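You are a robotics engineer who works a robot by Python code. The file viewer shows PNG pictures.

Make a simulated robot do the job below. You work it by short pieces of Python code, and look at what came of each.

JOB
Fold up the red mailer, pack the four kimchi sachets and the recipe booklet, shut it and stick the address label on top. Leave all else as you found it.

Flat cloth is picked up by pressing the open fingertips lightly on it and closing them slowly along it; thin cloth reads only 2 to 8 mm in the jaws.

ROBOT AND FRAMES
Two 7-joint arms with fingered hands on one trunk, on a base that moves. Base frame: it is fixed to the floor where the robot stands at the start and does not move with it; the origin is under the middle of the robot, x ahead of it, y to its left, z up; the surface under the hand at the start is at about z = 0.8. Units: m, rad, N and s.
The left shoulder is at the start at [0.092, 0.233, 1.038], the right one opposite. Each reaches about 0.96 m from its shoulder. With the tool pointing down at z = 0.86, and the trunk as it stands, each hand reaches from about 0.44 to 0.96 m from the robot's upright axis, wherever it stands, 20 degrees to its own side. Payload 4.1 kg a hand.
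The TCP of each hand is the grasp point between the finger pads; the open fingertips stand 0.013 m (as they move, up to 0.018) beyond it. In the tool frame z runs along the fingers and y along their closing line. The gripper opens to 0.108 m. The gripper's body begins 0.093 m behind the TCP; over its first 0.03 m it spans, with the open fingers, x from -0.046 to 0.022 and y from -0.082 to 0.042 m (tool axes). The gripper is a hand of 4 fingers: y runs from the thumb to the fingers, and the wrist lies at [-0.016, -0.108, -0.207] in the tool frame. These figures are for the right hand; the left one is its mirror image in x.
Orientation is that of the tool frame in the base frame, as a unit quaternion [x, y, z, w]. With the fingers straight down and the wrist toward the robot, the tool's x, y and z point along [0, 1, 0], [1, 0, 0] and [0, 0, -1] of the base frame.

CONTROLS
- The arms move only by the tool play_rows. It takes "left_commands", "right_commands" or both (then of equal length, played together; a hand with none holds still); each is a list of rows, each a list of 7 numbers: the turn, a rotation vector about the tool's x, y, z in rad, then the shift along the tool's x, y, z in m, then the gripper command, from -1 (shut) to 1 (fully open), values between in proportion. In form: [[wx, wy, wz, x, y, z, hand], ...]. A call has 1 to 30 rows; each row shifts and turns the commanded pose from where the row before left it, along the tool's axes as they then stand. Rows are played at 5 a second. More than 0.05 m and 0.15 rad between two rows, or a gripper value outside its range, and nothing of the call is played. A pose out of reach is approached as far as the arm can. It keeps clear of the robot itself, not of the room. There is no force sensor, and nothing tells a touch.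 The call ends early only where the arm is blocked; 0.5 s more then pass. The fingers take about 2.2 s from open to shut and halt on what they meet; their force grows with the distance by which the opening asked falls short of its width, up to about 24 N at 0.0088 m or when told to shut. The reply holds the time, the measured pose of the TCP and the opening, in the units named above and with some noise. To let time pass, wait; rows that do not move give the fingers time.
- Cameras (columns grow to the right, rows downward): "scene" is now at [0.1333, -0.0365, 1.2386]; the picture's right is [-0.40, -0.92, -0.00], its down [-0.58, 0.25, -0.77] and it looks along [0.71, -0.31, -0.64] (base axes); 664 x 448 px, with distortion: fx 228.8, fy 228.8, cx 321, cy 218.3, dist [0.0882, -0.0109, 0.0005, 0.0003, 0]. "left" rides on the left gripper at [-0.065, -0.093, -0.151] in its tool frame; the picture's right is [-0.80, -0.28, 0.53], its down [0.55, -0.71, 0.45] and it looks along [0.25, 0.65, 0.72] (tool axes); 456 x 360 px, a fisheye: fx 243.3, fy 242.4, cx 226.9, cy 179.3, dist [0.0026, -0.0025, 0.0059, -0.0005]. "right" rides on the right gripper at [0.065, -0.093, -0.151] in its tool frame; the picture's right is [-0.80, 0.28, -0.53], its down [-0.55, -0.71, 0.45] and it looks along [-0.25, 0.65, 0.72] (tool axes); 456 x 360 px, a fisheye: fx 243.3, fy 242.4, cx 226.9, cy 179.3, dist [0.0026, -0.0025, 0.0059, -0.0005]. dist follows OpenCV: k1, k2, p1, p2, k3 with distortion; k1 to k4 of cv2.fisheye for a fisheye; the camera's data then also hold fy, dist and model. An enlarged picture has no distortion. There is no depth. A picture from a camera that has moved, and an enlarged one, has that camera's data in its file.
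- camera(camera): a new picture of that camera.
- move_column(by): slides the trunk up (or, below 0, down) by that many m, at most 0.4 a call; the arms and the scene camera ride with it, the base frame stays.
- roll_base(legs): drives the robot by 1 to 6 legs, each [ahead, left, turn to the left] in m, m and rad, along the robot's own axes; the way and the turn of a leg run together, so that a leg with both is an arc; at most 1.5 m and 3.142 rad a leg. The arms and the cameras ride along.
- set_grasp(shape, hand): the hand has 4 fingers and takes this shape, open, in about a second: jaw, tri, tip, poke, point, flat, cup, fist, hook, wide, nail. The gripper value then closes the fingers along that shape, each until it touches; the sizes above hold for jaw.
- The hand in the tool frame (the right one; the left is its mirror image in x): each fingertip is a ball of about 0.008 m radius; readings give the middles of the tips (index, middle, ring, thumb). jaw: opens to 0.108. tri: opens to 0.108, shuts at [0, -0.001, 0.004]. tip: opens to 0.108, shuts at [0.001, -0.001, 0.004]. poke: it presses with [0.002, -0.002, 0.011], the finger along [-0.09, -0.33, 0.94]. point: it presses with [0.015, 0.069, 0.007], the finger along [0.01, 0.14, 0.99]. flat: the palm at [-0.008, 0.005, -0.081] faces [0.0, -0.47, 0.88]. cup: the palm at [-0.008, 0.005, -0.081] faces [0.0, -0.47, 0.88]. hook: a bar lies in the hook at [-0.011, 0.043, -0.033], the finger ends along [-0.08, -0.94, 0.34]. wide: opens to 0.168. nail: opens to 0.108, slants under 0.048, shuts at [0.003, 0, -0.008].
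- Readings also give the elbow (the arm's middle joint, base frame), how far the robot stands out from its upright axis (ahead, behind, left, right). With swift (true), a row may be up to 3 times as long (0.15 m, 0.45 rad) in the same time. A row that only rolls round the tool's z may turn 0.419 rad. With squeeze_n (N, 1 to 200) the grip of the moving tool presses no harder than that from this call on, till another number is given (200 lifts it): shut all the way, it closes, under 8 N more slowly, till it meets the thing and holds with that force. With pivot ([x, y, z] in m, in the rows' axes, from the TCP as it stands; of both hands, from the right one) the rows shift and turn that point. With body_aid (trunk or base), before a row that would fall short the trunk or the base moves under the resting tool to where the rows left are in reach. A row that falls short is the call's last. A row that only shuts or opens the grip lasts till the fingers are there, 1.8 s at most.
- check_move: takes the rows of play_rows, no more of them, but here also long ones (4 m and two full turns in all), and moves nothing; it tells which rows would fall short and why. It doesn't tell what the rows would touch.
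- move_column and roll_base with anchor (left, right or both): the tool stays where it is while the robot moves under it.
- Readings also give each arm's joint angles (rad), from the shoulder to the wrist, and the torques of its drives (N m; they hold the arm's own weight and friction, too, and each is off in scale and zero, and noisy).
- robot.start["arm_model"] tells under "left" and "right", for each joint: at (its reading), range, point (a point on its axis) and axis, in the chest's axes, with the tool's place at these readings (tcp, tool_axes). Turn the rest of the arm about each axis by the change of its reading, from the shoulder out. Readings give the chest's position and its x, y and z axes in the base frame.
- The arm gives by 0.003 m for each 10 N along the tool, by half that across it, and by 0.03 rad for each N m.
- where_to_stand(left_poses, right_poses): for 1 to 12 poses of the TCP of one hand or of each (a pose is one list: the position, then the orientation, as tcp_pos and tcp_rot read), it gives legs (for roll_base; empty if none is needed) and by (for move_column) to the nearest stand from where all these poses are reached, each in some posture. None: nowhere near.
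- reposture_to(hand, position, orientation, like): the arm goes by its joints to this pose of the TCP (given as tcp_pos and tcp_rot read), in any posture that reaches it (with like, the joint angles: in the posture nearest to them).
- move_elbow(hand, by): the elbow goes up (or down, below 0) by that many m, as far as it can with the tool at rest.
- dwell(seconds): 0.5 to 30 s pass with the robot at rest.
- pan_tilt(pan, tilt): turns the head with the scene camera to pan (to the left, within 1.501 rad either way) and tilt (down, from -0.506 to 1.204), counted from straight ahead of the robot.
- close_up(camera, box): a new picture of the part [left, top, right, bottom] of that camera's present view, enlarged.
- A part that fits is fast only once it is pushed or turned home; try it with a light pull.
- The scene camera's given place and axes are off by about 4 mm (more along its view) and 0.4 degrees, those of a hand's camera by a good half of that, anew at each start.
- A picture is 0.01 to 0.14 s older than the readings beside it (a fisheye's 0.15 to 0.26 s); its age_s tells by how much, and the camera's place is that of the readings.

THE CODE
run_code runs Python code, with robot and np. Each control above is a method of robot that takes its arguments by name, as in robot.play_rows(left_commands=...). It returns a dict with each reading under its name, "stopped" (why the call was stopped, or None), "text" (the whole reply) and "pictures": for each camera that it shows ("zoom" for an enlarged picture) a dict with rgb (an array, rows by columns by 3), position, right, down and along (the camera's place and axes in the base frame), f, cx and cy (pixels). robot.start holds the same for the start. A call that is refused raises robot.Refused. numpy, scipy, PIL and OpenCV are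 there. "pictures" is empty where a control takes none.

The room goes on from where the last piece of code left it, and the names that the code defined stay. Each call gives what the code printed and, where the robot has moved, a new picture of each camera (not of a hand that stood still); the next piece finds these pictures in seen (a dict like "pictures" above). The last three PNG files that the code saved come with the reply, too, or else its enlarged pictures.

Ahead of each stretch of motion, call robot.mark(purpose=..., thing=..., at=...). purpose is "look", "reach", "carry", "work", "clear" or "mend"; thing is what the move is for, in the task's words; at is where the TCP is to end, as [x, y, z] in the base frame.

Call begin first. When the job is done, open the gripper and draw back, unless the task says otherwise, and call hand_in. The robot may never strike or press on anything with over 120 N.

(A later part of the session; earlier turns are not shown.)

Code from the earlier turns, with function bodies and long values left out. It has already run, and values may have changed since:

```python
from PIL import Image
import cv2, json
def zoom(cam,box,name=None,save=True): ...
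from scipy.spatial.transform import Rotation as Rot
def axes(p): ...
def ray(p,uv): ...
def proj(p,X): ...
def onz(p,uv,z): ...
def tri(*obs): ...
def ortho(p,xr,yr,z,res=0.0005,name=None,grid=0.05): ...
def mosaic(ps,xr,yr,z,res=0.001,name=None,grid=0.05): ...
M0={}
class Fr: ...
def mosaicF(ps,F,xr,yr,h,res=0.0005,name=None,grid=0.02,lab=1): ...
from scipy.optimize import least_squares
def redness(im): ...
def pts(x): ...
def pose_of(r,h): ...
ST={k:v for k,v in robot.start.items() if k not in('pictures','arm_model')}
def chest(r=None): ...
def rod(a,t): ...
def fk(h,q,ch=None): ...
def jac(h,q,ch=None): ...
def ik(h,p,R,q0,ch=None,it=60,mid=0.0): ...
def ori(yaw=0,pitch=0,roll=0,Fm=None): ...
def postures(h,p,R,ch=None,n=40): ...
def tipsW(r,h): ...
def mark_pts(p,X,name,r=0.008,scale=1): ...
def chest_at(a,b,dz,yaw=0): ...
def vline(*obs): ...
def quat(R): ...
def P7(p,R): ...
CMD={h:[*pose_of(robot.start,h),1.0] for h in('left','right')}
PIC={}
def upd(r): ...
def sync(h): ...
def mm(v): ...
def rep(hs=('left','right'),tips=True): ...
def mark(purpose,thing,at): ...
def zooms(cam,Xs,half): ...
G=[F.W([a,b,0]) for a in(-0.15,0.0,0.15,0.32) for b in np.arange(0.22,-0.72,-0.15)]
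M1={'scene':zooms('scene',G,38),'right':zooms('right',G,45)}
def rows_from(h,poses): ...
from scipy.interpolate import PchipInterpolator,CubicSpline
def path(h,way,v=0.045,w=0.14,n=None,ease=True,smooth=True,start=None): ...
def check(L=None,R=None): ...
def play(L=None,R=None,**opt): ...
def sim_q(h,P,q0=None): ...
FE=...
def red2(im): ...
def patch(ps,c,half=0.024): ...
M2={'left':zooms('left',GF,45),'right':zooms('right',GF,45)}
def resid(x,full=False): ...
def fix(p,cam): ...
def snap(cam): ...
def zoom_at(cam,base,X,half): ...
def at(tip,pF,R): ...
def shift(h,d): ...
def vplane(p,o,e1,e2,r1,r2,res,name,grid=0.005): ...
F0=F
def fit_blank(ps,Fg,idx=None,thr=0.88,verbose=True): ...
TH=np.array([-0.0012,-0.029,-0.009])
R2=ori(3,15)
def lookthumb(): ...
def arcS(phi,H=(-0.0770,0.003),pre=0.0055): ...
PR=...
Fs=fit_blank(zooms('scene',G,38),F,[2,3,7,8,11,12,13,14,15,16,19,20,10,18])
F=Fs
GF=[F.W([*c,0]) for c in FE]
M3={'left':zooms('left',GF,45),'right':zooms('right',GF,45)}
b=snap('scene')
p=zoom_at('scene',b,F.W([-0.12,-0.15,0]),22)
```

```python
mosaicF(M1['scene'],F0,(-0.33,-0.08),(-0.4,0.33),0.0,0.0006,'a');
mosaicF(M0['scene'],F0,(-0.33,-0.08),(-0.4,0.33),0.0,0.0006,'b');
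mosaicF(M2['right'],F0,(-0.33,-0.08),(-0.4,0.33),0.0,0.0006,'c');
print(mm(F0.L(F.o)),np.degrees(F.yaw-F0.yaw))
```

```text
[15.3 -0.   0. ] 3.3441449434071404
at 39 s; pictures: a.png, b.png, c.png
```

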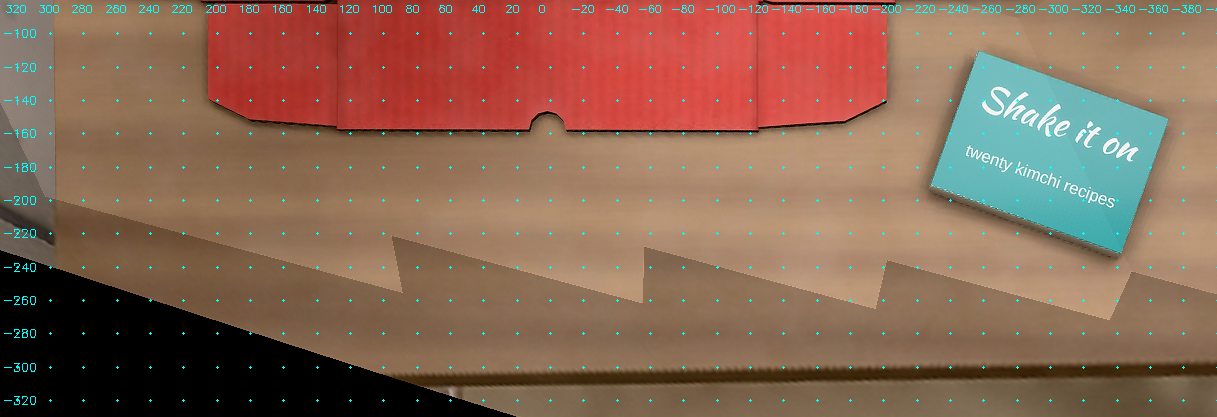

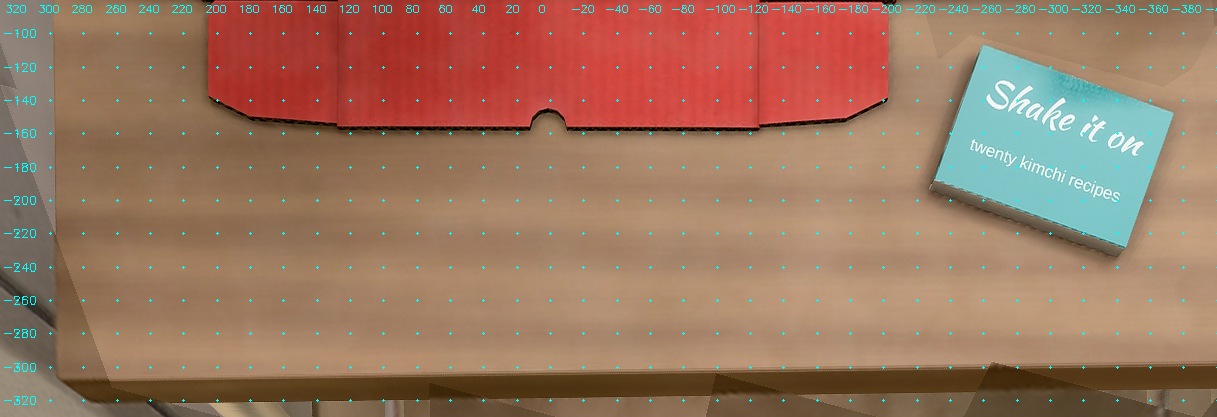

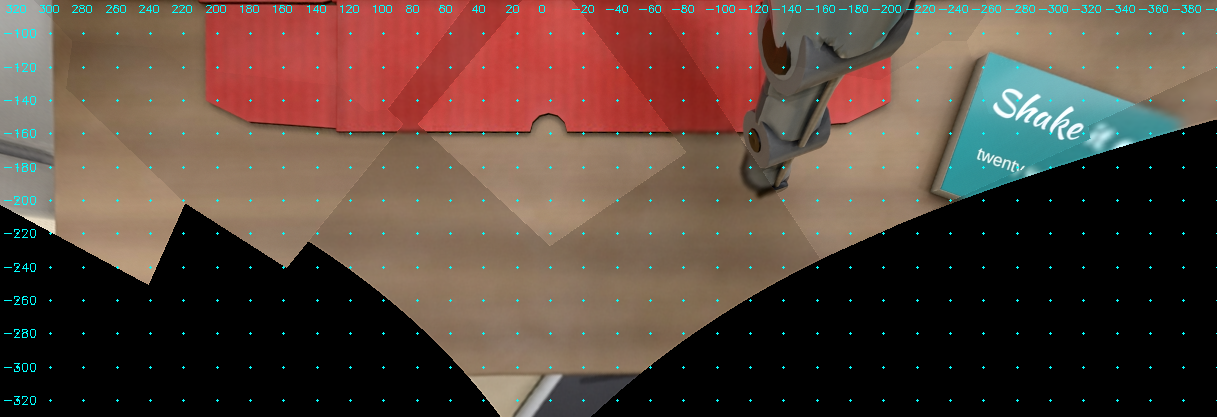

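```python
def FrL(Fb,a,b,dyaw=0): 
    o=Fb.W([a,b,0]); return Fr(o[0],o[1],Fb.yaw+np.radians(dyaw),Fb.o[2])
def carry(Fa,Fb,p,R): return Fb.W(Fa.L(p)),Fb.R@Fa.R.T@R
pl=CMD['left'][0]+[0,0,0.004]; Rl=CMD['left'][1]
way=[carry(F,FrL(F0,*x),pl,Rl) for x in((0.010,0.02,3.2),(-0.02,0.066,2.5),(-0.09,0.08,1.7),(-0.1675,0.08,1.0))]
PL=path('left',[(pl,None)],n=1)
PL+=path('left',way,v=0.022,start=PL[-1])
R3=ori(5,28,Fm=F0)
PR=path('right',[(F0.W([-0.17,-0.005,0.05])-R3@TH,R3,-0.15)],n=6)
sim_q('left',PL); check(L=PL,R=PR)
mark('carry','red mailer (to the table edge)',PL[-1][0])
play(L=PL,R=PR); rep()
F=FrL(F0,-0.1675,0.08,1.0)
GF=[F.W([*c,0]) for c in FE]; ps=zooms('scene',GF,38); fit_blank(ps,F)
mosaicF(ps,F0,(-0.36,0.3),(-0.4,0.42),0.003,0.0008,'a');
```

```text
left sim max err 0.0002 q end [ 0.49  1.25 -0.7   2.18  1.68 -1.05 -0.77] elbow min [-0.46  0.38  0.22] max [-0.3   0.49  0.26]
check: every row is in reach
left fingertips at the last pose, as now bent (base frame): [[0.526, 0.073, 0.805], [0.544, 0.073, 0.805], [0.563, 0.072, 0.809], [0.542, 0.195, 0.808]]
right fingertips at the last pose, as now bent (base frame): [[0.566, -0.048, 0.876], [0.517, -0.057, 0.899], [0.509, -0.073, 0.906], [0.516, -0.048, 0.851]]
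left tcp [-178.8  188.3   12. ] meas-cmd [ 1.7 -4.1  3.5] rot err [-0.004  0.01  -0.013] open 0.1010 jaw
   tips tool [[-8.5, 60.6, 4.3], [10.3, 62.7, 3.4], [27.4, 61.8, -0.3], [7.1, -58.7, 1.4]] 
   tips F [[-181.9, 127.2, 8.0], [-163.0, 126.7, 9.1], [-146.1, 129.1, 12.9], [-176.8, 247.4, 10.3]]
   q [ 0.48  1.25 -0.67  2.2   1.66 -1.05 -0.75] tau [7.32, 10.35, 2.94, 4.13, 0.19, -1.03, -0.04] elbow [-0.46  0.49  0.26]
right tcp [-157.8    9.7   54.3] meas-cmd [-2.4  1.9 -1.4] rot err [-0.     0.002  0.001] open 0.0458 nail
   tips tool [[0.4, 30.4, -7.3], [-10.3, -3.9, -50.7], [-27.5, -6.7, -60.2], [-1.8, -30.1, -8.7]] 
   tips F [[-134.4, 10.8, 75.0], [-184.7, -1.5, 97.2], [-191.2, -18.9, 104.2], [-188.4, 7.1, 47.8]]
   q [ 1.57  0.17 -2.02  2.22  0.45 -2.02  2.61] tau [18.77, 4.41, 8.49, 3.86, -0.99, -1.11, -0.06] elbow [-0.14 -0.24  0.34]
t 42.5
n 1 shift [11.1 -1.8] turn 0.19 res 0.0
at 43 s; pictures: scene, right, left, a.png
```

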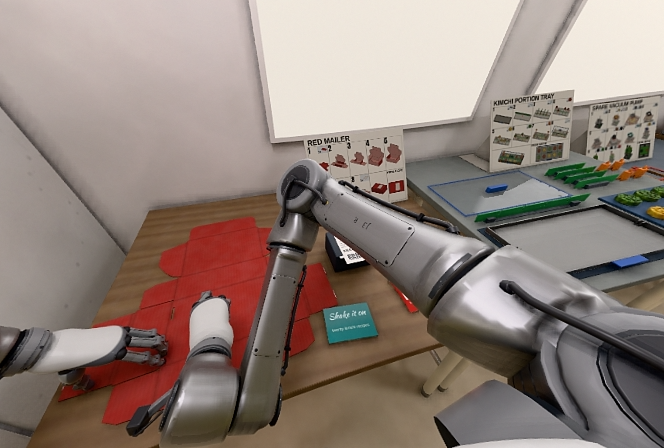

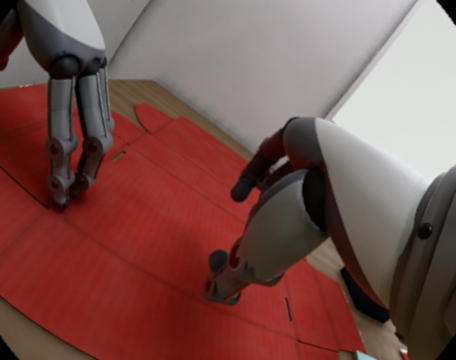

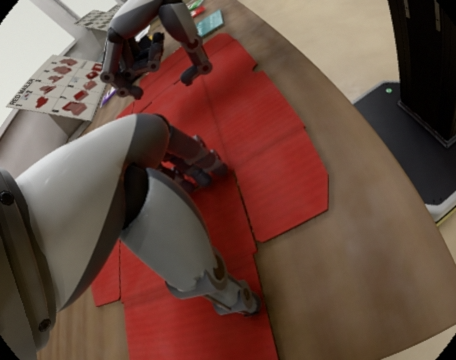

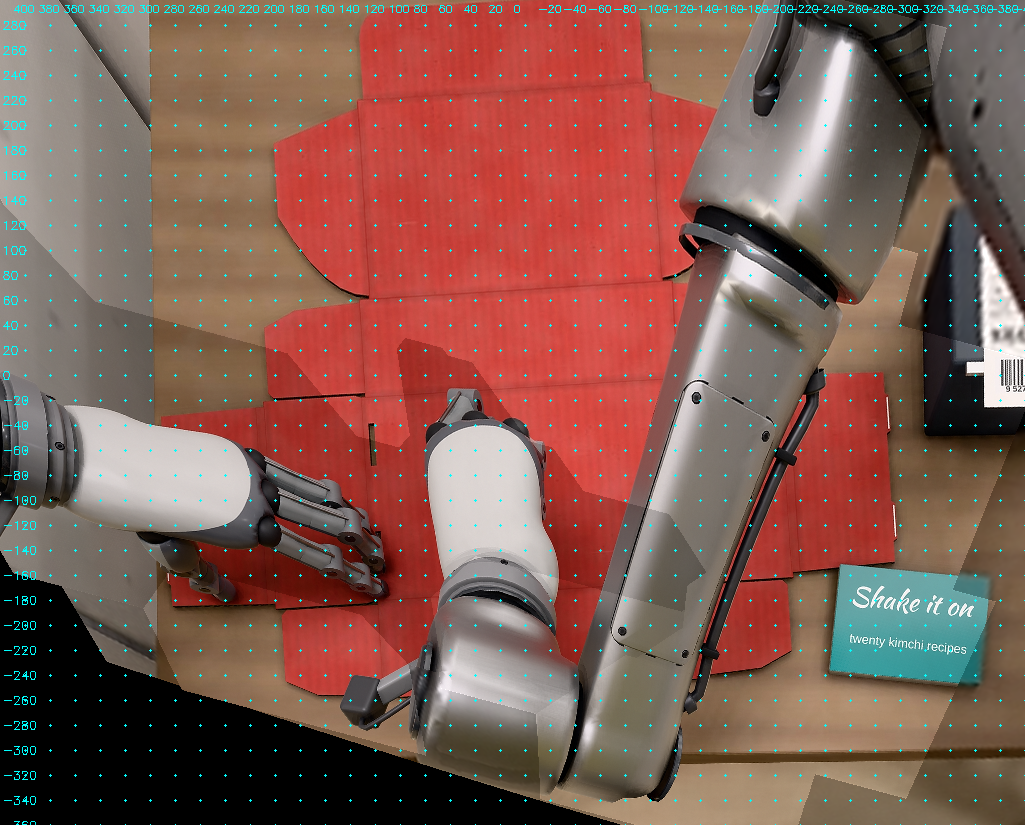

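```python
F=FrL(F0,-0.093,-0.003,2.8)
GF=[F.W([*c,0]) for c in FE]; ps=zooms('scene',GF,38); F=fit_blank(ps,F); F=fit_blank(ps,F)
print(mm(F0.L(F.o)),np.degrees(F.yaw-F0.yaw))
pl=zooms('left',GF,45); fit_blank(pl,F)
mosaicF(pl,F,(-0.2,0.1),(-0.4,0.32),0.003,0.0007,'a');
T=tipsW(ST,'left'); b=snap('right'); p=zoom_at('right',b,T[0],35); mark_pts(p,T,'b',scale=1.5)
print(mm(F.L(T)))
```

```text
n 11 shift [1.6 0.2] turn 0.82 res 0.4
n 11 shift [-0.   0.1] turn 0.03 res 0.3
[-91.5  -2.6   0. ] 3.6536325103503415
n 7 shift [ 1.9 -2.4] turn 0.39 res 11.7
[[-74.5 124.    8. ]
 [-55.6 123.4   9.1]
 [-38.7 125.7  12.9]
 [-68.8 244.1  10.3]]
at 44 s; pictures: a.png, b.png
```

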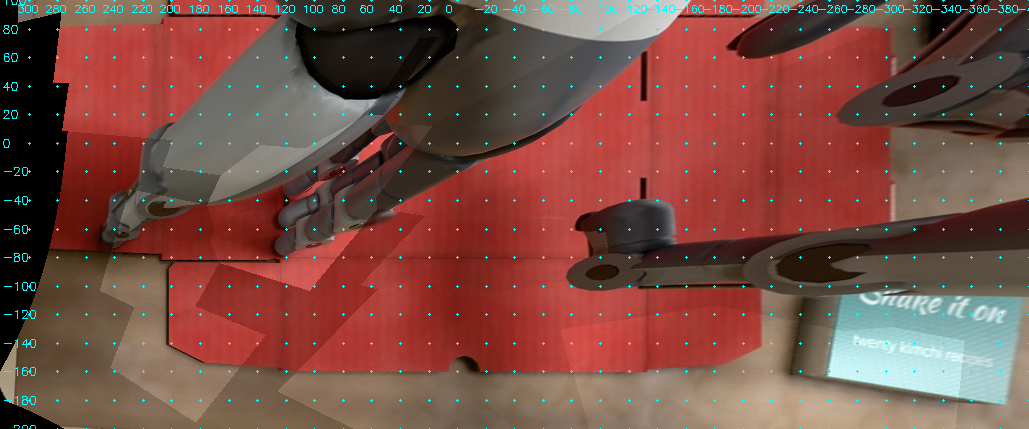

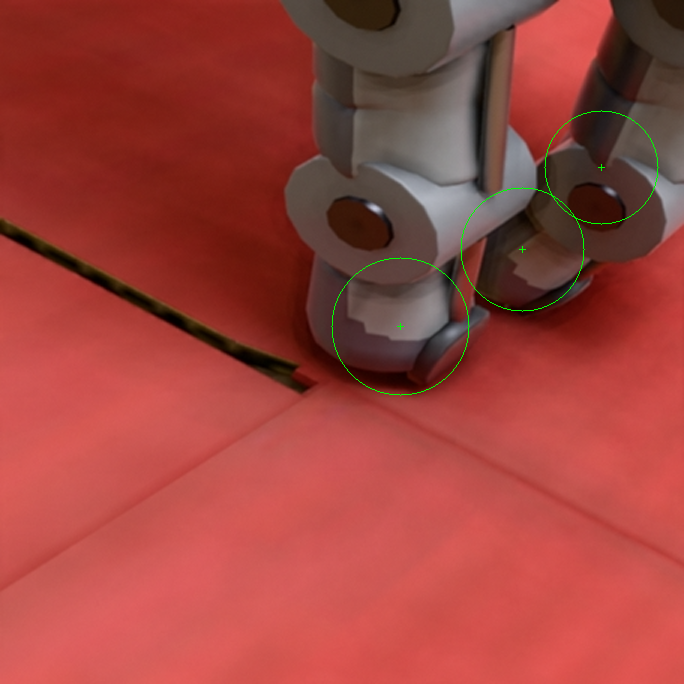

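```python
IX=np.array([0.0006,0.029,-0.0075]); R4=ori(20,-8)
PR=path('right',[(at(IX,[0.06,-0.17,0.05],R4),R4,-0.2),(at(IX,[0.096,-0.219,0.022],R4),R4),(at(IX,[0.096,-0.219,0.0085],R4),R4)],v=0.04)
print(len(PR)); sim_q('right',PR); check(R=PR)
mark('reach','red mailer (edge, to slide it)',PR[-1][0])
play(R=PR); rep()
T=tipsW(ST,'right'); b=snap('right'); p=zoom_at('right',b,T[0],35); mark_pts(p,T[[0,3]],'b',scale=1.5)
b=snap('left'); p=zoom_at('left',b,T[0],20); mark_pts(p,T[[0,3]],'a',scale=1.5)
```

```text
9
right sim max err 0.0002 q end [ 1.65  0.97 -2.25  2.12  0.49 -0.69  1.86] elbow min [-0.08 -0.52  0.36] max [-0.02 -0.27  0.48]
check: every row is in reach
right fingertips at the last pose, as now bent (base frame): [[0.673, -0.282, 0.809], [0.649, -0.3, 0.856], [0.651, -0.317, 0.866], [0.615, -0.3, 0.819]]
left tcp [-72.  183.8  13.2] meas-cmd [ 0.8 -5.4  4.7] rot err [-0.014  0.006 -0.015] open 0.1005 jaw
   tips tool [[-7.8, 55.3, 4.5], [10.4, 61.3, 4.7], [27.4, 61.8, -0.3], [7.1, -58.7, 1.4]] 
   tips F [[-75.1, 128.0, 9.6], [-56.4, 123.5, 9.5], [-39.5, 124.5, 14.6], [-69.8, 242.9, 10.9]]
   q [ 0.47  1.25 -0.67  2.2   1.67 -1.04 -0.76] tau [7.68, 10.77, 3.55, 3.8, -0.18, -1.29, -0.17] elbow [-0.35  0.49  0.26]
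right tcp [  68.3 -230.3    4.6] meas-cmd [ 0.  -0.6 -0.5] rot err [ 0.001  0.003 -0.002] open 0.0447 nail
   tips tool [[1.3, 30.3, -8.0], [-10.3, -3.9, -50.7], [-27.5, -6.7, -60.2], [-1.4, -29.7, -9.8]] 
   tips F [[97.1, -218.4, 8.3], [74.9, -239.0, 55.3], [79.5, -255.7, 65.0], [42.4, -241.3, 18.5]]
   q [ 1.59  0.99 -2.17  2.13  0.52 -0.74  1.79] tau [20.96, 5.73, 8.81, 2.16, -0.74, -0.3, -0.03] elbow [-0.08 -0.53  0.44]
t 46.7
at 47 s; pictures: scene, right, b.png, a.png
```

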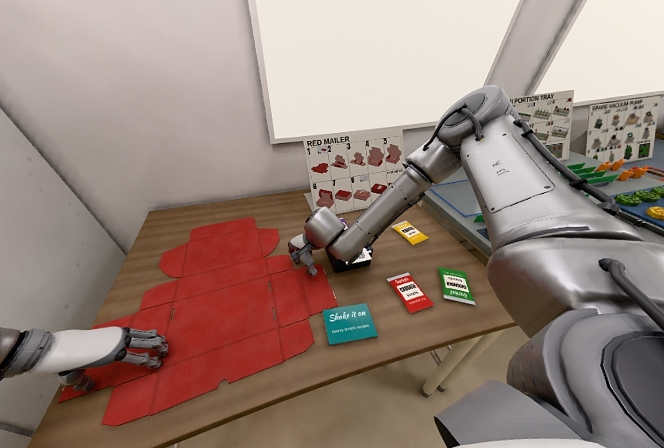

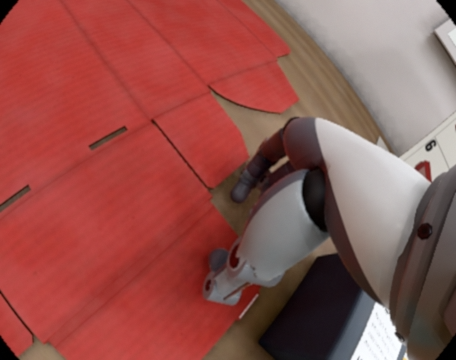

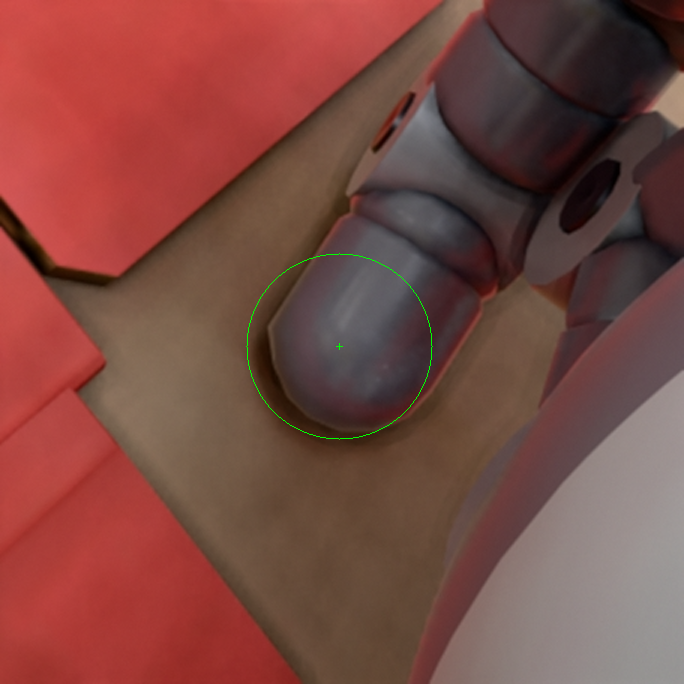

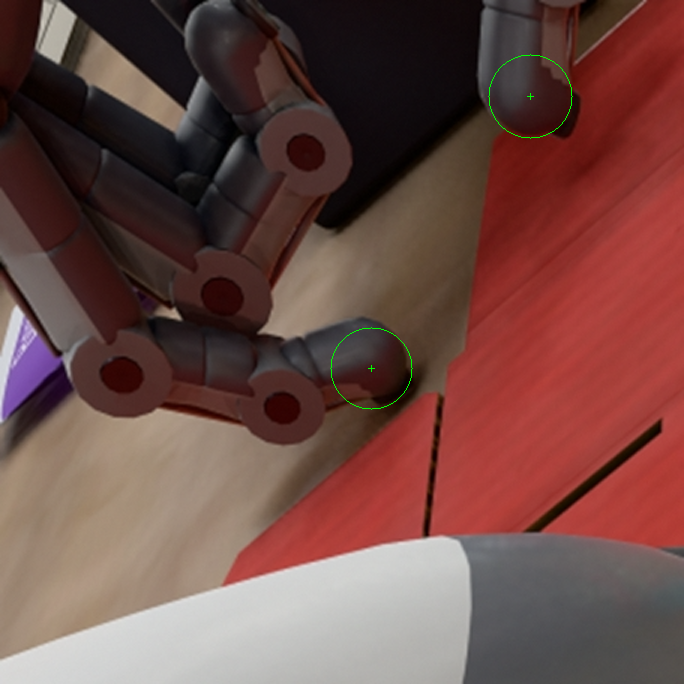

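```python
pr=at(IX,[0.0865,-0.208,0.008],R4); pl=CMD['left'][0]+[0,0,0.001]; Rl=CMD['left'][1]
PR=path('right',[(pr,None)],n=3,ease=False); PL=path('left',[(pl,None)],n=3,ease=False)
kx=np.array([(-0.0915,-0.0026,3.65),(-0.089,0.03,3.65),(-0.093,0.062,3.4),(-0.128,0.078,2.2),(-0.169,0.081,1.0)])
s=np.r_[0,np.cumsum(np.linalg.norm(np.diff(kx[:,:2],axis=0),axis=1))]; f=PchipInterpolator(s,kx)
wt=np.ones(12); wt[0]=.5; wt[-1]=.5
for t in np.cumsum(wt)/wt.sum()*s[-1]:
    Fi=FrL(F0,*f(min(t,s[-1])))
    PR.append((*carry(F,Fi,pr,R4),-0.2)); PL.append((*carry(F,Fi,pl,Rl),1.0))
o=sim_q('left',PL); check(L=PL,R=PR)
mark('carry','red mailer (to the table edge)',PR[-1][0])
play(L=PL,R=PR)
F=FrL(F0,*kx[-1]); rep()
GF=[F.W([*c,0]) for c in FE]; ps=zooms('scene',GF,38)
mosaicF(ps,F0,(-0.36,0.3),(-0.4,0.42),0.003,0.0008,'a');
try: fit_blank(ps,F)
except Exception as e: print(e)
```

```text
left sim max err 0.0002 q end [ 0.26  1.49 -0.55  2.17  1.93 -1.02 -1.12] elbow min [-0.42  0.49  0.26] max [-0.35  0.51  0.32]
check: every row is in reach
left fingertips at the last pose, as now bent (base frame): [[0.468, 0.176, 0.805], [0.486, 0.168, 0.806], [0.504, 0.167, 0.81], [0.489, 0.288, 0.807]]
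right fingertips at the last pose, as now bent (base frame): [[0.589, -0.18, 0.809], [0.564, -0.196, 0.856], [0.567, -0.213, 0.865], [0.532, -0.195, 0.818]]
left tcp [-70.  185.1  13.2] meas-cmd [ 2.7 -4.1  3.7] rot err [-0.02   0.009 -0.011] open 0.1050 jaw
   tips tool [[-8.6, 55.4, 6.7], [9.2, 59.9, 3.9], [27.4, 61.8, -0.3], [7.0, -60.5, 1.8]] 
   tips F [[-74.1, 129.1, 7.7], [-56.0, 126.1, 10.7], [-37.7, 125.8, 15.0], [-67.9, 246.0, 10.1]]
   q [ 0.25  1.51 -0.54  2.18  1.96 -0.99 -1.13] tau [4.45, 13.45, 3.48, 3.54, -0.41, -1.19, 0.03] elbow [-0.38  0.41  0.33]
right tcp [  58.9 -218.9    4. ] meas-cmd [ 0.2 -0.2 -0.6] rot err [-0.002  0.005 -0.002] open 0.0434 nail
   tips tool [[1.5, 28.1, -8.7], [-10.3, -3.9, -50.7], [-27.5, -6.7, -60.2], [-1.4, -29.7, -9.8]] 
   tips F [[85.7, -207.6, 8.8], [65.5, -227.8, 54.7], [70.0, -244.5, 64.4], [33.1, -230.0, 17.8]]
   q [ 1.58  0.76 -2.1   2.31  0.5  -1.08  2.08] tau [20.59, 5.65, 8.02, 3.55, -0.76, -0.13, -0.13] elbow [ 0.06 -0.54  0.41]
t 52.9
n 15 shift [ 0.7 -0.4] turn -0.19 res 14.5
at 53 s; pictures: scene, right, left, a.png
```

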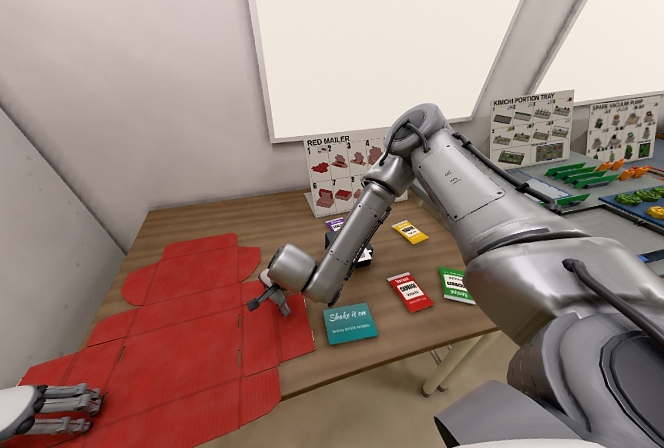

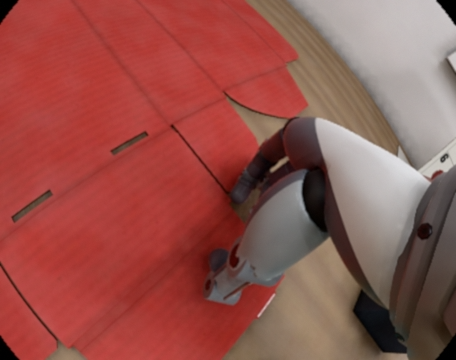

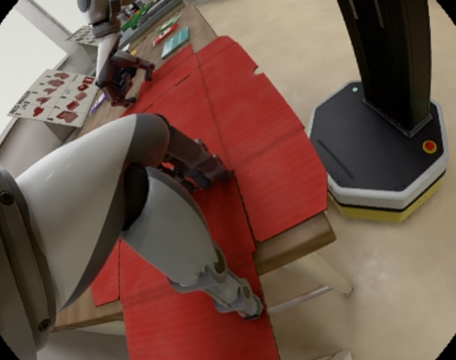

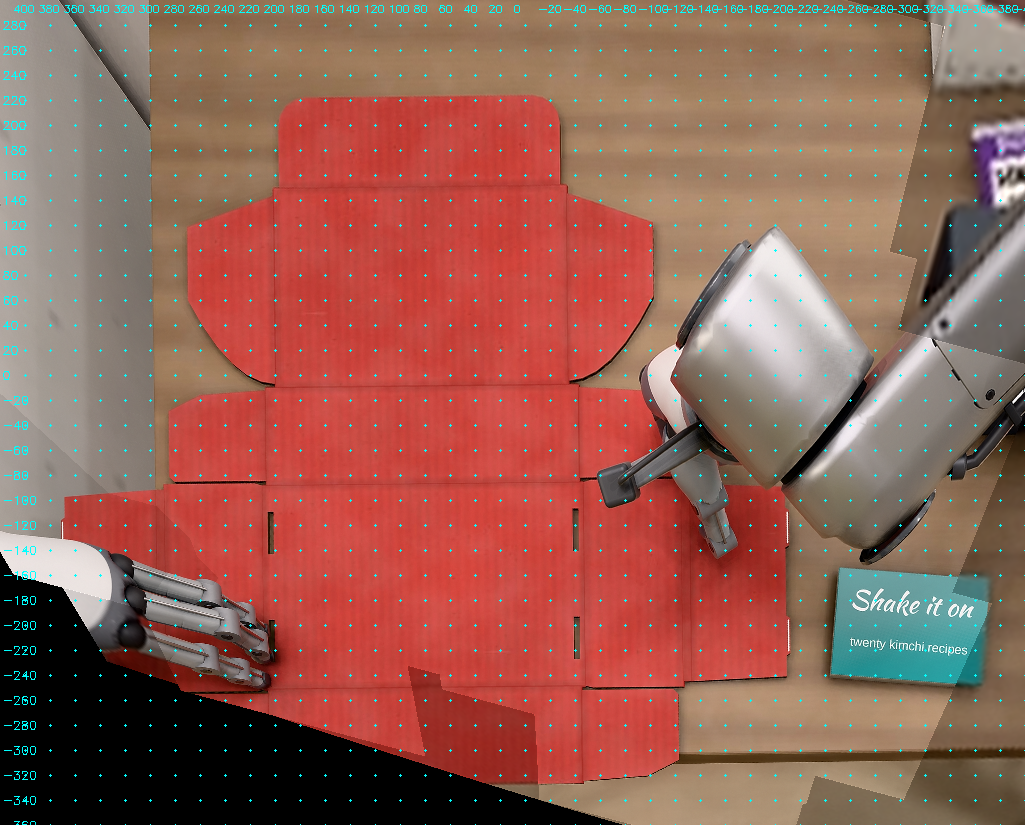

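```python
F=fit_blank(ps,F); print(mm(F0.L(F.o)),np.degrees(F.yaw-F0.yaw))
b=snap('left'); mosaic([b],(-1.0,0.6),(-1.0,0.8),0.0,0.002,'a',grid=0.1)
for da,db in((-0.18,0.05),(-0.16,0.05)):
    ch=(chest()[0]+F0.Wd([da,db,0]),chest()[1]); print(da,db)
    for n,h,p,yw,pt in(('under','right',[-0.135,-0.055,0.0],22,30),('over','right',[-0.03,-0.055,0.06],15,10),('lid','right',[0.25,-0.16,0.0],45,10),('lid2','right',[0.27,-0.14,0.0],0,0),('side','right',[0,-0.27,0.0],90,20),('Lhold','left',[0.035,0.09,0.01],-85,0),('Lpinch','left',[-0.08,0.05,0.07],-5,0),('Lside','left',[0,0.265,0.0],-90,25),('Lside2','left',[-0.06,0.26,0.0],0,30)):
        q,e,J=ik(h,F.W(p),ori(yw,pt),[1.3,0.6,-1.6,1.9,0.6,-1.3,1.5] if h=='right' else [0.9,0.9,-0.9,1.7,1.3,-1.2,0],ch,mid=0.1); print('  ',n,'%.3f'%e,q.round(2),F0.L(J[3]).round(2),F0.L(J[5]).round(2))
```

```text
n 15 shift [ 0.7 -0.4] turn -0.19 res 14.5
[-168.3   80.6    0. ] 0.8090408057135032
-0.18 0.05
   under 0.000 [ 0.72  0.45 -1.58  2.08 -0.49 -1.55  1.59] [-0.4  -0.39  0.1 ] [-0.48 -0.07  0.13]
   over 0.000 [ 1.21  0.56 -1.52  2.05  0.36 -1.49  1.74] [-0.29 -0.37  0.27] [-0.33 -0.03  0.24]
   lid 0.000 [ 1.32  0.56 -1.59  1.02  1.53 -0.35  0.13] [-0.28 -0.36  0.31] [-0.   -0.19  0.18]
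   lid2 0.000 [ 1.31  0.27 -1.43  0.69  0.93 -0.88  1.09] [-0.29 -0.25  0.27] [-0.   -0.07  0.21]
   side 0.000 [ 1.25  1.1  -1.94  1.6   0.15  0.57  0.94] [-0.35 -0.55  0.35] [-0.15 -0.36  0.16]
   Lhold 0.000 [ 0.97  0.77 -0.86  1.42  1.71 -1.25 -0.96] [-0.46  0.39  0.24] [-0.13  0.28  0.22]
   Lpinch 0.000 [ 0.78  0.93 -1.02  2.32  0.55 -1.45  1.21] [-0.53  0.44  0.22] [-0.36  0.15  0.28]
   Lside 0.000 [ 0.94  0.75 -0.49  0.63  2.01 -1.76 -1.74] [-0.46  0.39  0.23] [-0.16  0.53  0.14]
   Lside2 0.000 [-0.01  0.83 -0.38  2.01  0.   -0.61  0.83] [-0.76  0.43  0.09] [-0.43  0.35  0.13]
-0.16 0.05
   under 0.000 [ 0.68  0.42 -1.59  2.11 -0.53 -1.59  1.56] [-0.39 -0.39  0.09] [-0.48 -0.07  0.13]
   over 0.000 [ 1.21  0.55 -1.54  2.1   0.35 -1.54  1.78] [-0.27 -0.36  0.27] [-0.33 -0.03  0.24]
   lid 0.000 [ 1.35  0.62 -1.72  1.16  1.33 -0.26  0.43] [-0.26 -0.37  0.32] [-0.   -0.19  0.18]
   lid2 0.000 [ 1.28  0.36 -1.42  0.89  0.85 -0.94  1.21] [-0.27 -0.28  0.27] [-0.   -0.07  0.21]
   side 0.000 [ 1.23  1.14 -1.93  1.67  0.14  0.52  0.93] [-0.34 -0.56  0.35] [-0.15 -0.36  0.16]
   Lhold 0.000 [ 0.93  0.81 -0.87  1.52  1.7  -1.23 -0.92] [-0.45  0.4   0.23] [-0.13  0.28  0.22]
   Lpinch 0.000 [ 0.76  0.95 -1.03  2.38  0.52 -1.47  1.24] [-0.52  0.45  0.21] [-0.36  0.15  0.28]
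   Lside 0.000 [ 0.84  0.82 -0.49  0.84  2.07 -1.71 -1.66] [-0.47  0.42  0.22] [-0.16  0.53  0.14]
   Lside2 0.000 [-0.07  0.85 -0.36  2.06 -0.02 -0.6   0.85] [-0.76  0.43  0.1 ] [-0.43  0.35  0.13]
at 53 s; pictures: a.png
```

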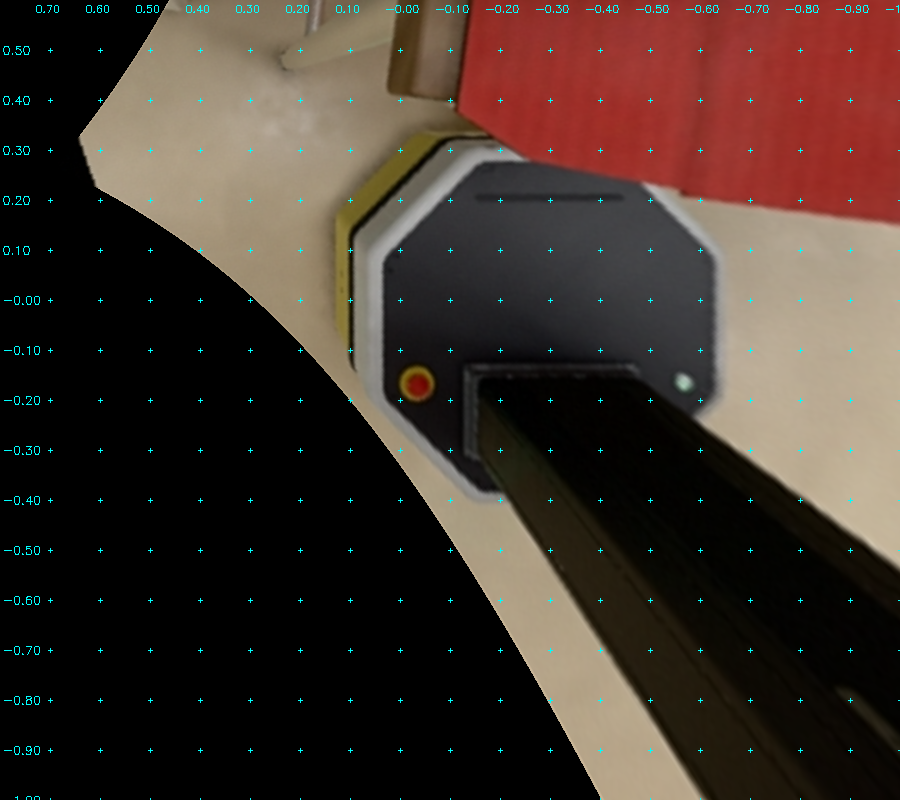

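```python
d=F0.Wd([-0.17,0.05,0]); R5=ori(20,30)
PL=path('left',[(shift('left',[0.004,-0.003,0.022]),None),(F.W([0.035,0.088,0.032]),ori(-85))],v=0.04)
PR=path('right',[(shift('right',[0.003,-0.003,0.025]),None),(at(TH,[-0.19,-0.06,0.04],R5)-d,R5,-0.15)],v=0.04)
check(L=PL,R=PR)
mark('reach','red mailer front wall',at(TH,[-0.19,-0.06,0.04],R5))
play(L=PL,R=PR)
pR=pose_of(ST,'right')[0]; pL=pose_of(ST,'left')[0]
r=upd(robot.roll_base(legs=[[float(d[0]),float(d[1]),0.0]],anchor='left')); print(ST['robot x, y, heading'])
CMD['right'][0]=CMD['right'][0]+pose_of(ST,'right')[0]-pR
upd(robot.pan_tilt(pan=-0.12,tilt=0.72))
rep()
```

```text
check: every row is in reach
left fingertips at the last pose, as now bent (base frame): [[0.564, 0.062, 0.826], [0.582, 0.056, 0.828], [0.6, 0.053, 0.832], [0.584, 0.177, 0.83]]
right fingertips at the last pose, as now bent (base frame): [[0.542, -0.059, 0.868], [0.497, -0.081, 0.889], [0.493, -0.099, 0.896], [0.493, -0.072, 0.84]]
[-0.0943, -0.0585, 0.002]
left tcp [33.2 87.7 31.2] meas-cmd [-1.8 -0.3 -0.8] rot err [ 0.002  0.002 -0.005] open 0.1056 jaw
   tips tool [[-8.3, 58.8, 5.8], [10.5, 61.0, 3.7], [27.4, 61.8, -0.3], [7.0, -60.5, 1.8]] 
   tips F [[30.3, 28.4, 25.3], [49.3, 28.0, 27.4], [66.1, 28.7, 31.4], [34.6, 148.6, 29.5]]
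   q [ 0.94  0.79 -0.8   1.53  1.68 -1.28 -0.89] tau [22.63, 7.62, 8.36, 4.79, -0.16, 0.37, 0.09] elbow [-0.28  0.32  0.24]
right tcp [-161.1  -48.    47.8] meas-cmd [ 1.7 -0.4  1.3] rot err [ 0.001 -0.002  0.002] open 0.0460 nail
   tips tool [[0.2, 31.0, -7.7], [-10.3, -3.9, -50.7], [-27.5, -6.7, -60.2], [-0.9, -30.3, -8.7]] 
   tips F [[-139.5, -39.9, 69.9], [-184.5, -67.4, 89.8], [-185.4, -86.0, 96.7], [-189.5, -59.2, 40.2]]
   q [ 1.44  0.3  -2.12  2.3   0.   -1.94  2.36] tau [18.42, 4.26, 7.72, 5.07, -1.15, -0.89, -0.08] elbow [-0.11 -0.34  0.3 ]
t 61.0
at 61 s; pictures: scene, right, left
```

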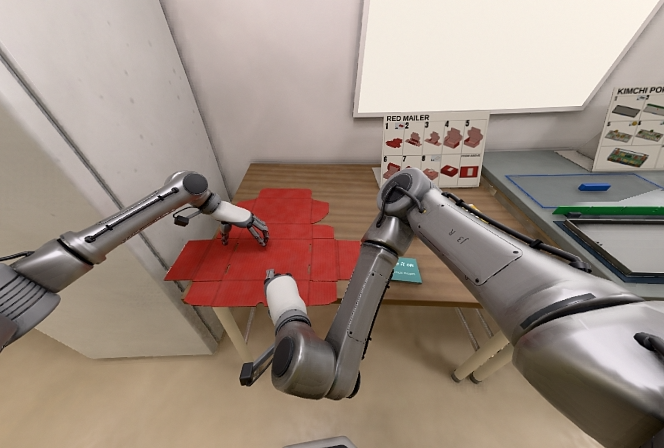

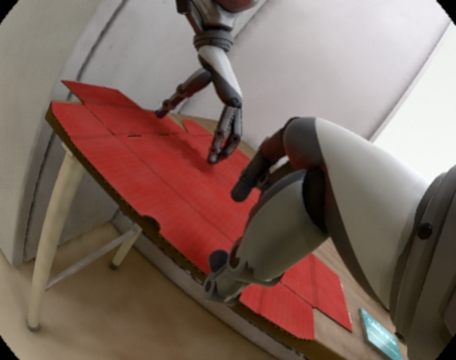

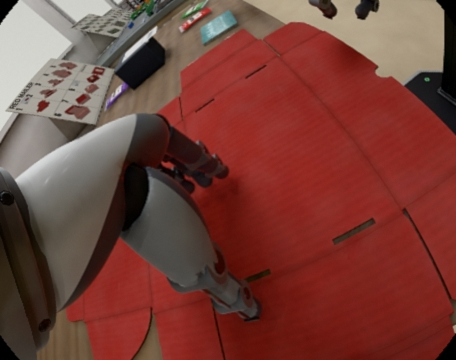

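```python
GF=[F.W([*c,0]) for c in FE]
Fs=fit_blank(zooms('scene',GF,36),F); Fq=fit_blank(zooms('right',GF,45),F); Fl=fit_blank(zooms('left',GF,45),F)
# box model (top-face outlines in the flat blank's frame; hinges on the top face)
HT=0.003
def panels():
    P={}
    P['base']=(None,None,None,[(-.0813,-.1285),(-.0813,.1285),(.0813,.1285),(.0813,-.1285)])
    P['front']=('base',(-.0813,0),(0,1),[(-.0813,-.1255),(-.1595,-.1255),(-.1595,-.011),(-.149,0),(-.1595,.011),(-.1595,.1255),(-.0813,.1255)])
    P['back']=('base',(.0813,0),(0,-1),[(.0813,-.1255),(.160,-.1255),(.160,.1255),(.0813,.1255)])
    P['lid']=('back',(.160,0),(0,-1),[(.160,-.117),(.3195,-.117),(.3195,.117),(.160,.117)])
    P['tuck']=('lid',(.3195,0),(0,-1),[(.3195,-.1125),(.375,-.1125),(.386,-.107),(.391,-.096),(.391,.096),(.386,.107),(.375,.1125),(.3195,.1125)])
    for n,s in(('L',1),('R',-1)):
        ax=(s,0)
        P['earF'+n]=('front',(0,s*.1255),ax,[(-.0845,s*.1255),(-.0845,s*.199),(-.088,s*.2025),(-.1415,s*.2025),(-.154,s*.178),(-.157,s*.1255)])
        P['earB'+n]=('back',(0,s*.1255),ax,[(.0845,s*.1255),(.0845,s*.199),(.088,s*.2025),(.1415,s*.2025),(.154,s*.178),(.157,s*.1255)])
        P['side'+n]=('base',(0,s*.1285),ax,[(-.0828,s*.1285),(-.0828,s*.207),(.0828,s*.207),(.0828,s*.1285)])
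        P['rim'+n]=('side'+n,(0,s*.207),ax,[(-.079,s*.207),(-.079,s*.2135),(.079,s*.2135),(.079,s*.207)])
        P['inner'+n]=('rim'+n,(0,s*.2135),ax,[(-.079,s*.2135),(-.0762,s*.2895),(-.058,s*.2895),(-.055,s*.292),(-.031,s*.292),(-.028,s*.2895),(.028,s*.2895),(.031,s*.292),(.055,s*.292),(.058,s*.2895),(.0762,s*.2895),(.079,s*.2135)])
        P['dust'+n]=('lid',(0,s*.117),ax,[(.162,s*.117),(.165,s*.133),(.176,s*.15),(.198,s*.168),(.229,s*.186),(.289,s*.186),(.312,s*.117)])
    return P
PN=panels(); ANG={k:0. for k in PN}
def ptf(name,ang):
    par,o,ax,_=PN[name]
    if par is None: return np.eye(3),np.zeros(3)
    R0,t0=ptf(par,ang); Ri=rod(np.array([*ax,0.]),np.radians(ang[name])); o=np.array([*o,HT])
    return R0@Ri,t0+R0@(o-Ri@o)
def pp(name,ab,ang=None,off=0.0):
    "point of a panel (flat coords a,b; off above its inner face) in the box frame"
    R,t=ptf(name,{**ANG,**(ang or {})}); ab=np.array(ab,float); 
    return np.concatenate([ab,np.full(ab.shape[:-1]+(1,),HT+off)],-1)@R.T+t
def overlay(p,name,ang=None,Fm=None,scale=1.0,only=None,gam=1.0):
    Fm=Fm or F; im=p['rgb']
    if gam!=1: im=np.clip(255*(im/255.)**gam,0,255).astype(np.uint8)
    im=cv2.resize(im,None,fx=scale,fy=scale,interpolation=cv2.INTER_CUBIC)
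    for k,(par,o,ax,poly) in PN.items():
        if only and k not in only: continue
        poly=np.array(poly+poly[:1]); d=np.concatenate([np.linspace(poly[i],poly[i+1],8) for i in range(len(poly)-1)])
        X=Fm.W(pp(k,d,ang)); ok=((X-p['position'])@p['along']>0.02); uv=(proj(p,X)+0.5)*scale-0.5
        for i in range(len(uv)-1):
            if ok[i] and ok[i+1] and abs(uv[i:i+2]).max()<5000: cv2.line(im,tuple((uv[i]*16).astype(int)),tuple((uv[i+1]*16).astype(int)),(0,255,255),1,cv2.LINE_AA,4)
    if name: Image.fromarray(im).save(name+'.png')
    return im
print(pp('front',(-.1595,0),{'front':90}),pp('back',(.16,0),{'back':90}),pp('sideL',(0,.207),{'sideL':90}),pp('sideR',(0,-.207),{'sideR':90}))
```

```text
n 16 shift [-2.6  0.9] turn 0.24 res 2.8
n 11 shift [-2.7  1.8] turn 0.55 res 8.5
n 7 shift [-3.2 -0.1] turn 0.03 res 2.9
[-0.0813  0.      0.0812] [0.0813 0.     0.0817] [0.     0.1285 0.0815] [ 0.     -0.1285  0.0815]
at 61 s; pictures: 743_zoom.png, 744_zoom.png, 745_zoom.png
```

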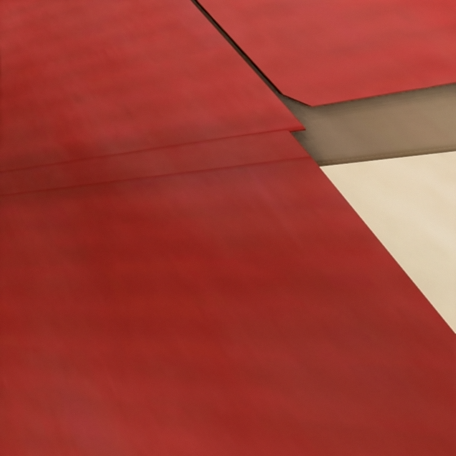

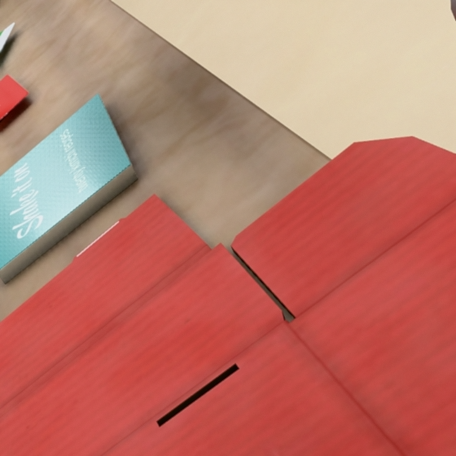

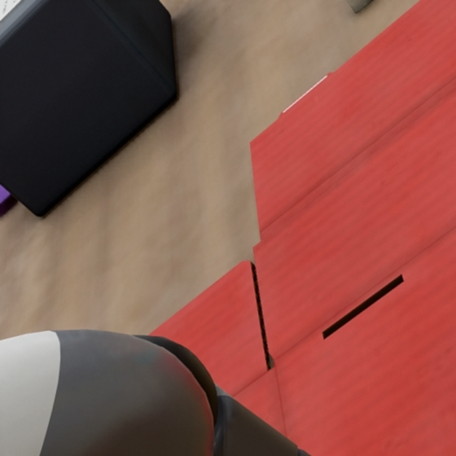

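```python
F=Fs; sync('left')
def ballF(phi,rho,b,off=0.012):
    c,s=np.cos(np.radians(phi)),np.sin(np.radians(phi))
    return np.array([-0.0813-rho*c-off*s,b,HT+rho*s-off*c])
THB=np.array([-0.0008,-0.0275,-0.0075])   # true middle of the thumb's ball, opening 0.045
PL=path('left',[(F.W([0.035,0.088,0.010]),None)],n=5)
PR=path('right',[(at(THB,[-0.182,-0.06,-0.006],R5),R5),(at(THB,[-0.172,-0.06,-0.013],R5),R5),(at(THB,[-0.154,-0.06,-0.013],R5),R5)],v=0.016)
way=[]
for ph,rho,pt in((0,0.072,30),(15,0.069,29),(30,0.066,27),(45,0.064,24),(60,0.063,21)):
    Rr=ori(20,pt); way.append((at(THB,ballF(ph,rho,-0.06),Rr),Rr))
PR+=path('right',way,v=0.012,start=PR[-1])
print(len(PR)); check(L=PL,R=PR)
mark('work','red mailer front wall',PR[-1][0])
play(L=PL,R=PR); rep()
ANG['front']=60
b=snap('right'); overlay(b,'a',scale=2)
b=snap('left'); overlay(b,'b',scale=2);
```

```text
13
check: every row is in reach
left fingertips at the last pose, as now bent (base frame): [[0.563, 0.061, 0.805], [0.581, 0.058, 0.806], [0.599, 0.057, 0.81], [0.582, 0.18, 0.808]]
right fingertips at the last pose, as now bent (base frame): [[0.45, 0.005, 0.875], [0.406, -0.015, 0.903], [0.404, -0.033, 0.91], [0.394, -0.009, 0.854]]
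left tcp [36.9 87.7 19.9] meas-cmd [ 1.9 -0.3  9.9] rot err [-0.018  0.012 -0.008] open 0.1020 jaw
   tips tool [[-9.2, 63.3, 3.2], [11.6, 62.6, 3.8], [27.4, 61.8, -0.3], [8.0, -62.2, 0.8]] 
   tips F [[33.8, 23.8, 17.6], [54.5, 26.5, 17.3], [70.0, 28.9, 21.6], [38.9, 150.4, 18.2]]
   q [ 0.92  0.78 -0.8   1.51  1.67 -1.26 -0.92] tau [10.31, 5.89, -0.61, 3.18, -0.61, -1.56, -0.05] elbow [-0.29  0.32  0.23]
right tcp [-99.6 -51.8  54.2] meas-cmd [-2.8 -2.2 -0.2] rot err [-0.001  0.001 -0.003] open 0.0476 nail
   tips tool [[0.2, 31.0, -7.7], [-10.3, -3.9, -50.7], [-27.5, -6.7, -60.2], [-1.5, -35.5, -7.7]] 
   tips F [[-75.1, -42.5, 72.5], [-116.6, -69.0, 100.1], [-116.3, -87.2, 108.0], [-132.8, -65.5, 48.6]]
   q [ 1.53  0.46 -2.04  2.25  0.16 -1.59  2.29] tau [23.66, 8.36, 10.39, 1.21, -2.07, -1.84, 0.04] elbow [-0.1  -0.38  0.36]
t 64.1
at 65 s; pictures: scene, right, left, a.png, b.png
```

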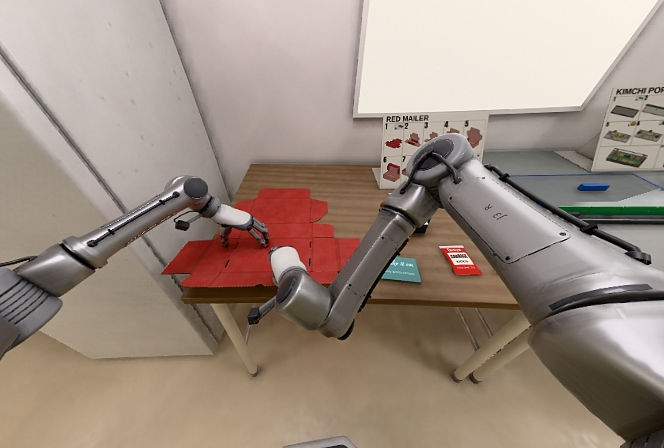

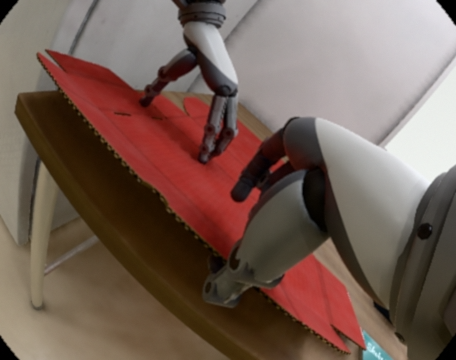

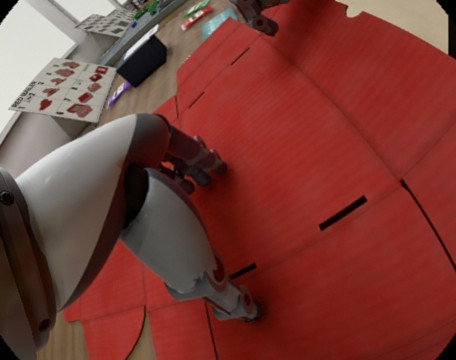

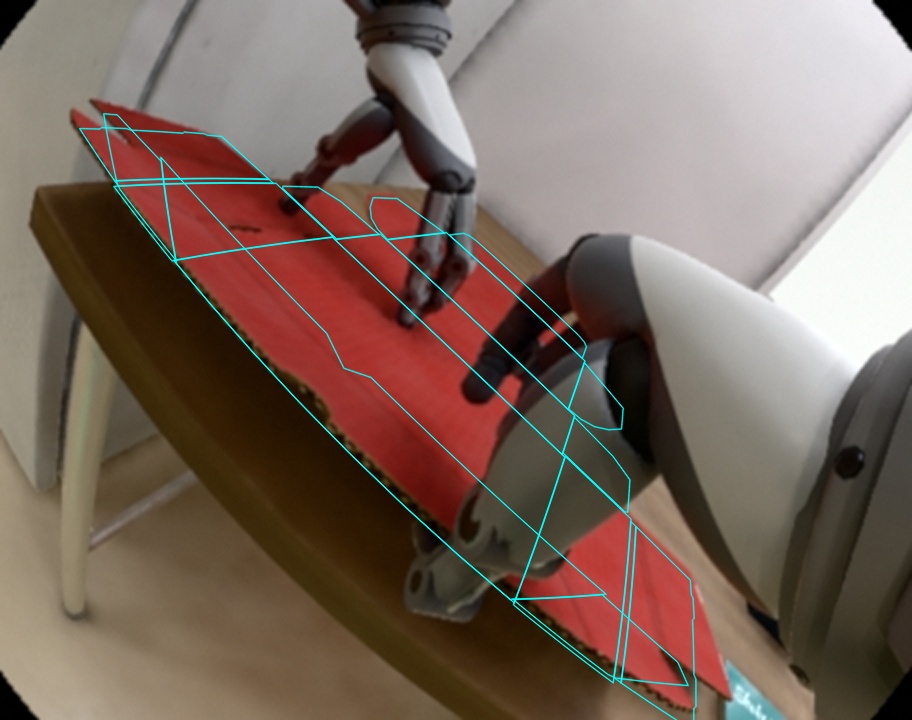

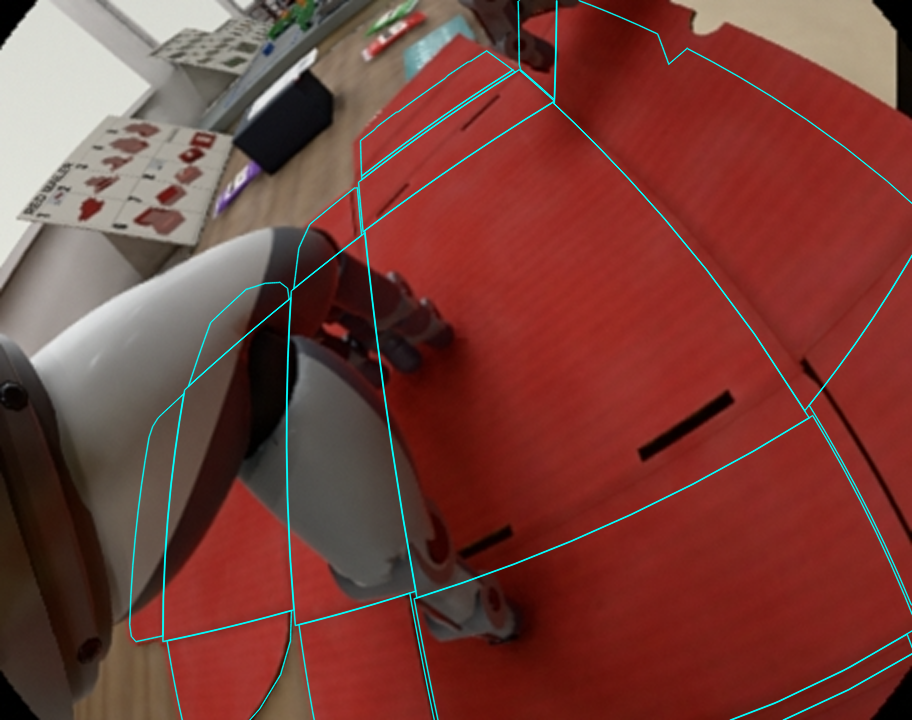

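```python
class Fr6:
    def __init__(s,o,R): s.o=np.array(o,float); s.R=R; s.yaw=np.arctan2(R[1,0],R[0,0])
    W=Fr.W; L=Fr.L; Wd=Fr.Wd
def fitpts(obs,free,pose=(0,1,5),Fm=None,ang=None,prior=None):
    "obs: (picture, uv, panel, flat ab); pose: which of a,b,h,rx,ry,rz are free"
    Fm=Fm or F; ang={**ANG,**(ang or {})}
    def unpack(x):
        d=np.zeros(6); d[list(pose)]=x[:len(pose)]
        return Fr6(Fm.W(d[:3]),Fm.R@Rot.from_rotvec(d[3:]).as_matrix()),{**ang,**{k:np.degrees(v) for k,v in zip(free,x[len(pose):])}},d
    def rs(x):
        Fx,an,d=unpack(x); r=[]
        for ob in obs:
            p,uv,pn,ab=ob[:4]; X=Fx.W(pp(pn,ab,an,ob[4] if len(ob)>4 else 0.)); r.append(np.cross(X-p['position'],ray(p,uv)[0])*1000)
        return np.r_[np.ravel(r),d[:3]*20,d[3:]*3]
    s=least_squares(rs,np.r_[np.zeros(len(pose)),[np.radians(ang[k]) for k in free]],x_scale=0.01)
    Fx,an,d=unpack(s.x)
    print('shift',mm(d[:3]),'rot',np.degrees(d[3:]).round(1),{k:round(an[k],1) for k in free},'res',np.linalg.norm(rs(s.x)[:-6].reshape(-1,3),axis=1).round(1))
    return Fx,an
pl,pr=PIC['left'],PIC['right']; h2=lambda u,v:((u+.5)/2-.5,(v+.5)/2-.5)
obs=[(pl,h2(686,427),'base',(-.043,.122)),(pl,h2(512,531),'base',(.0265,.122)),(pl,h2(481,112),'base',(-.043,-.122)),(pl,h2(394,201),'base',(.043,-.122)),(pl,h2(803,360),'base',(-.0813,.1265)),(pl,h2(704,34),'front',(-.149,0)),(pr,h2(246,228),'base',(-.043,.122)),(pr,h2(74,109),'front',(-.1415,.2025))]
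Fx,an=fitpts(obs,['front'],pose=range(6),ang={'front':30})
an['back']=12
overlay(pr,'a',an,Fx,2); overlay(pl,'b',an,Fx,2);
```

```text
shift [ 2.4 -2.3 16.5] rot [ 0.1 11.   1.1] {'front': np.float64(13.4)} res [0.4 0.7 0.1 0.5 1.3 0.9 1.3 1.9]
at 65 s; pictures: a.png, b.png
```

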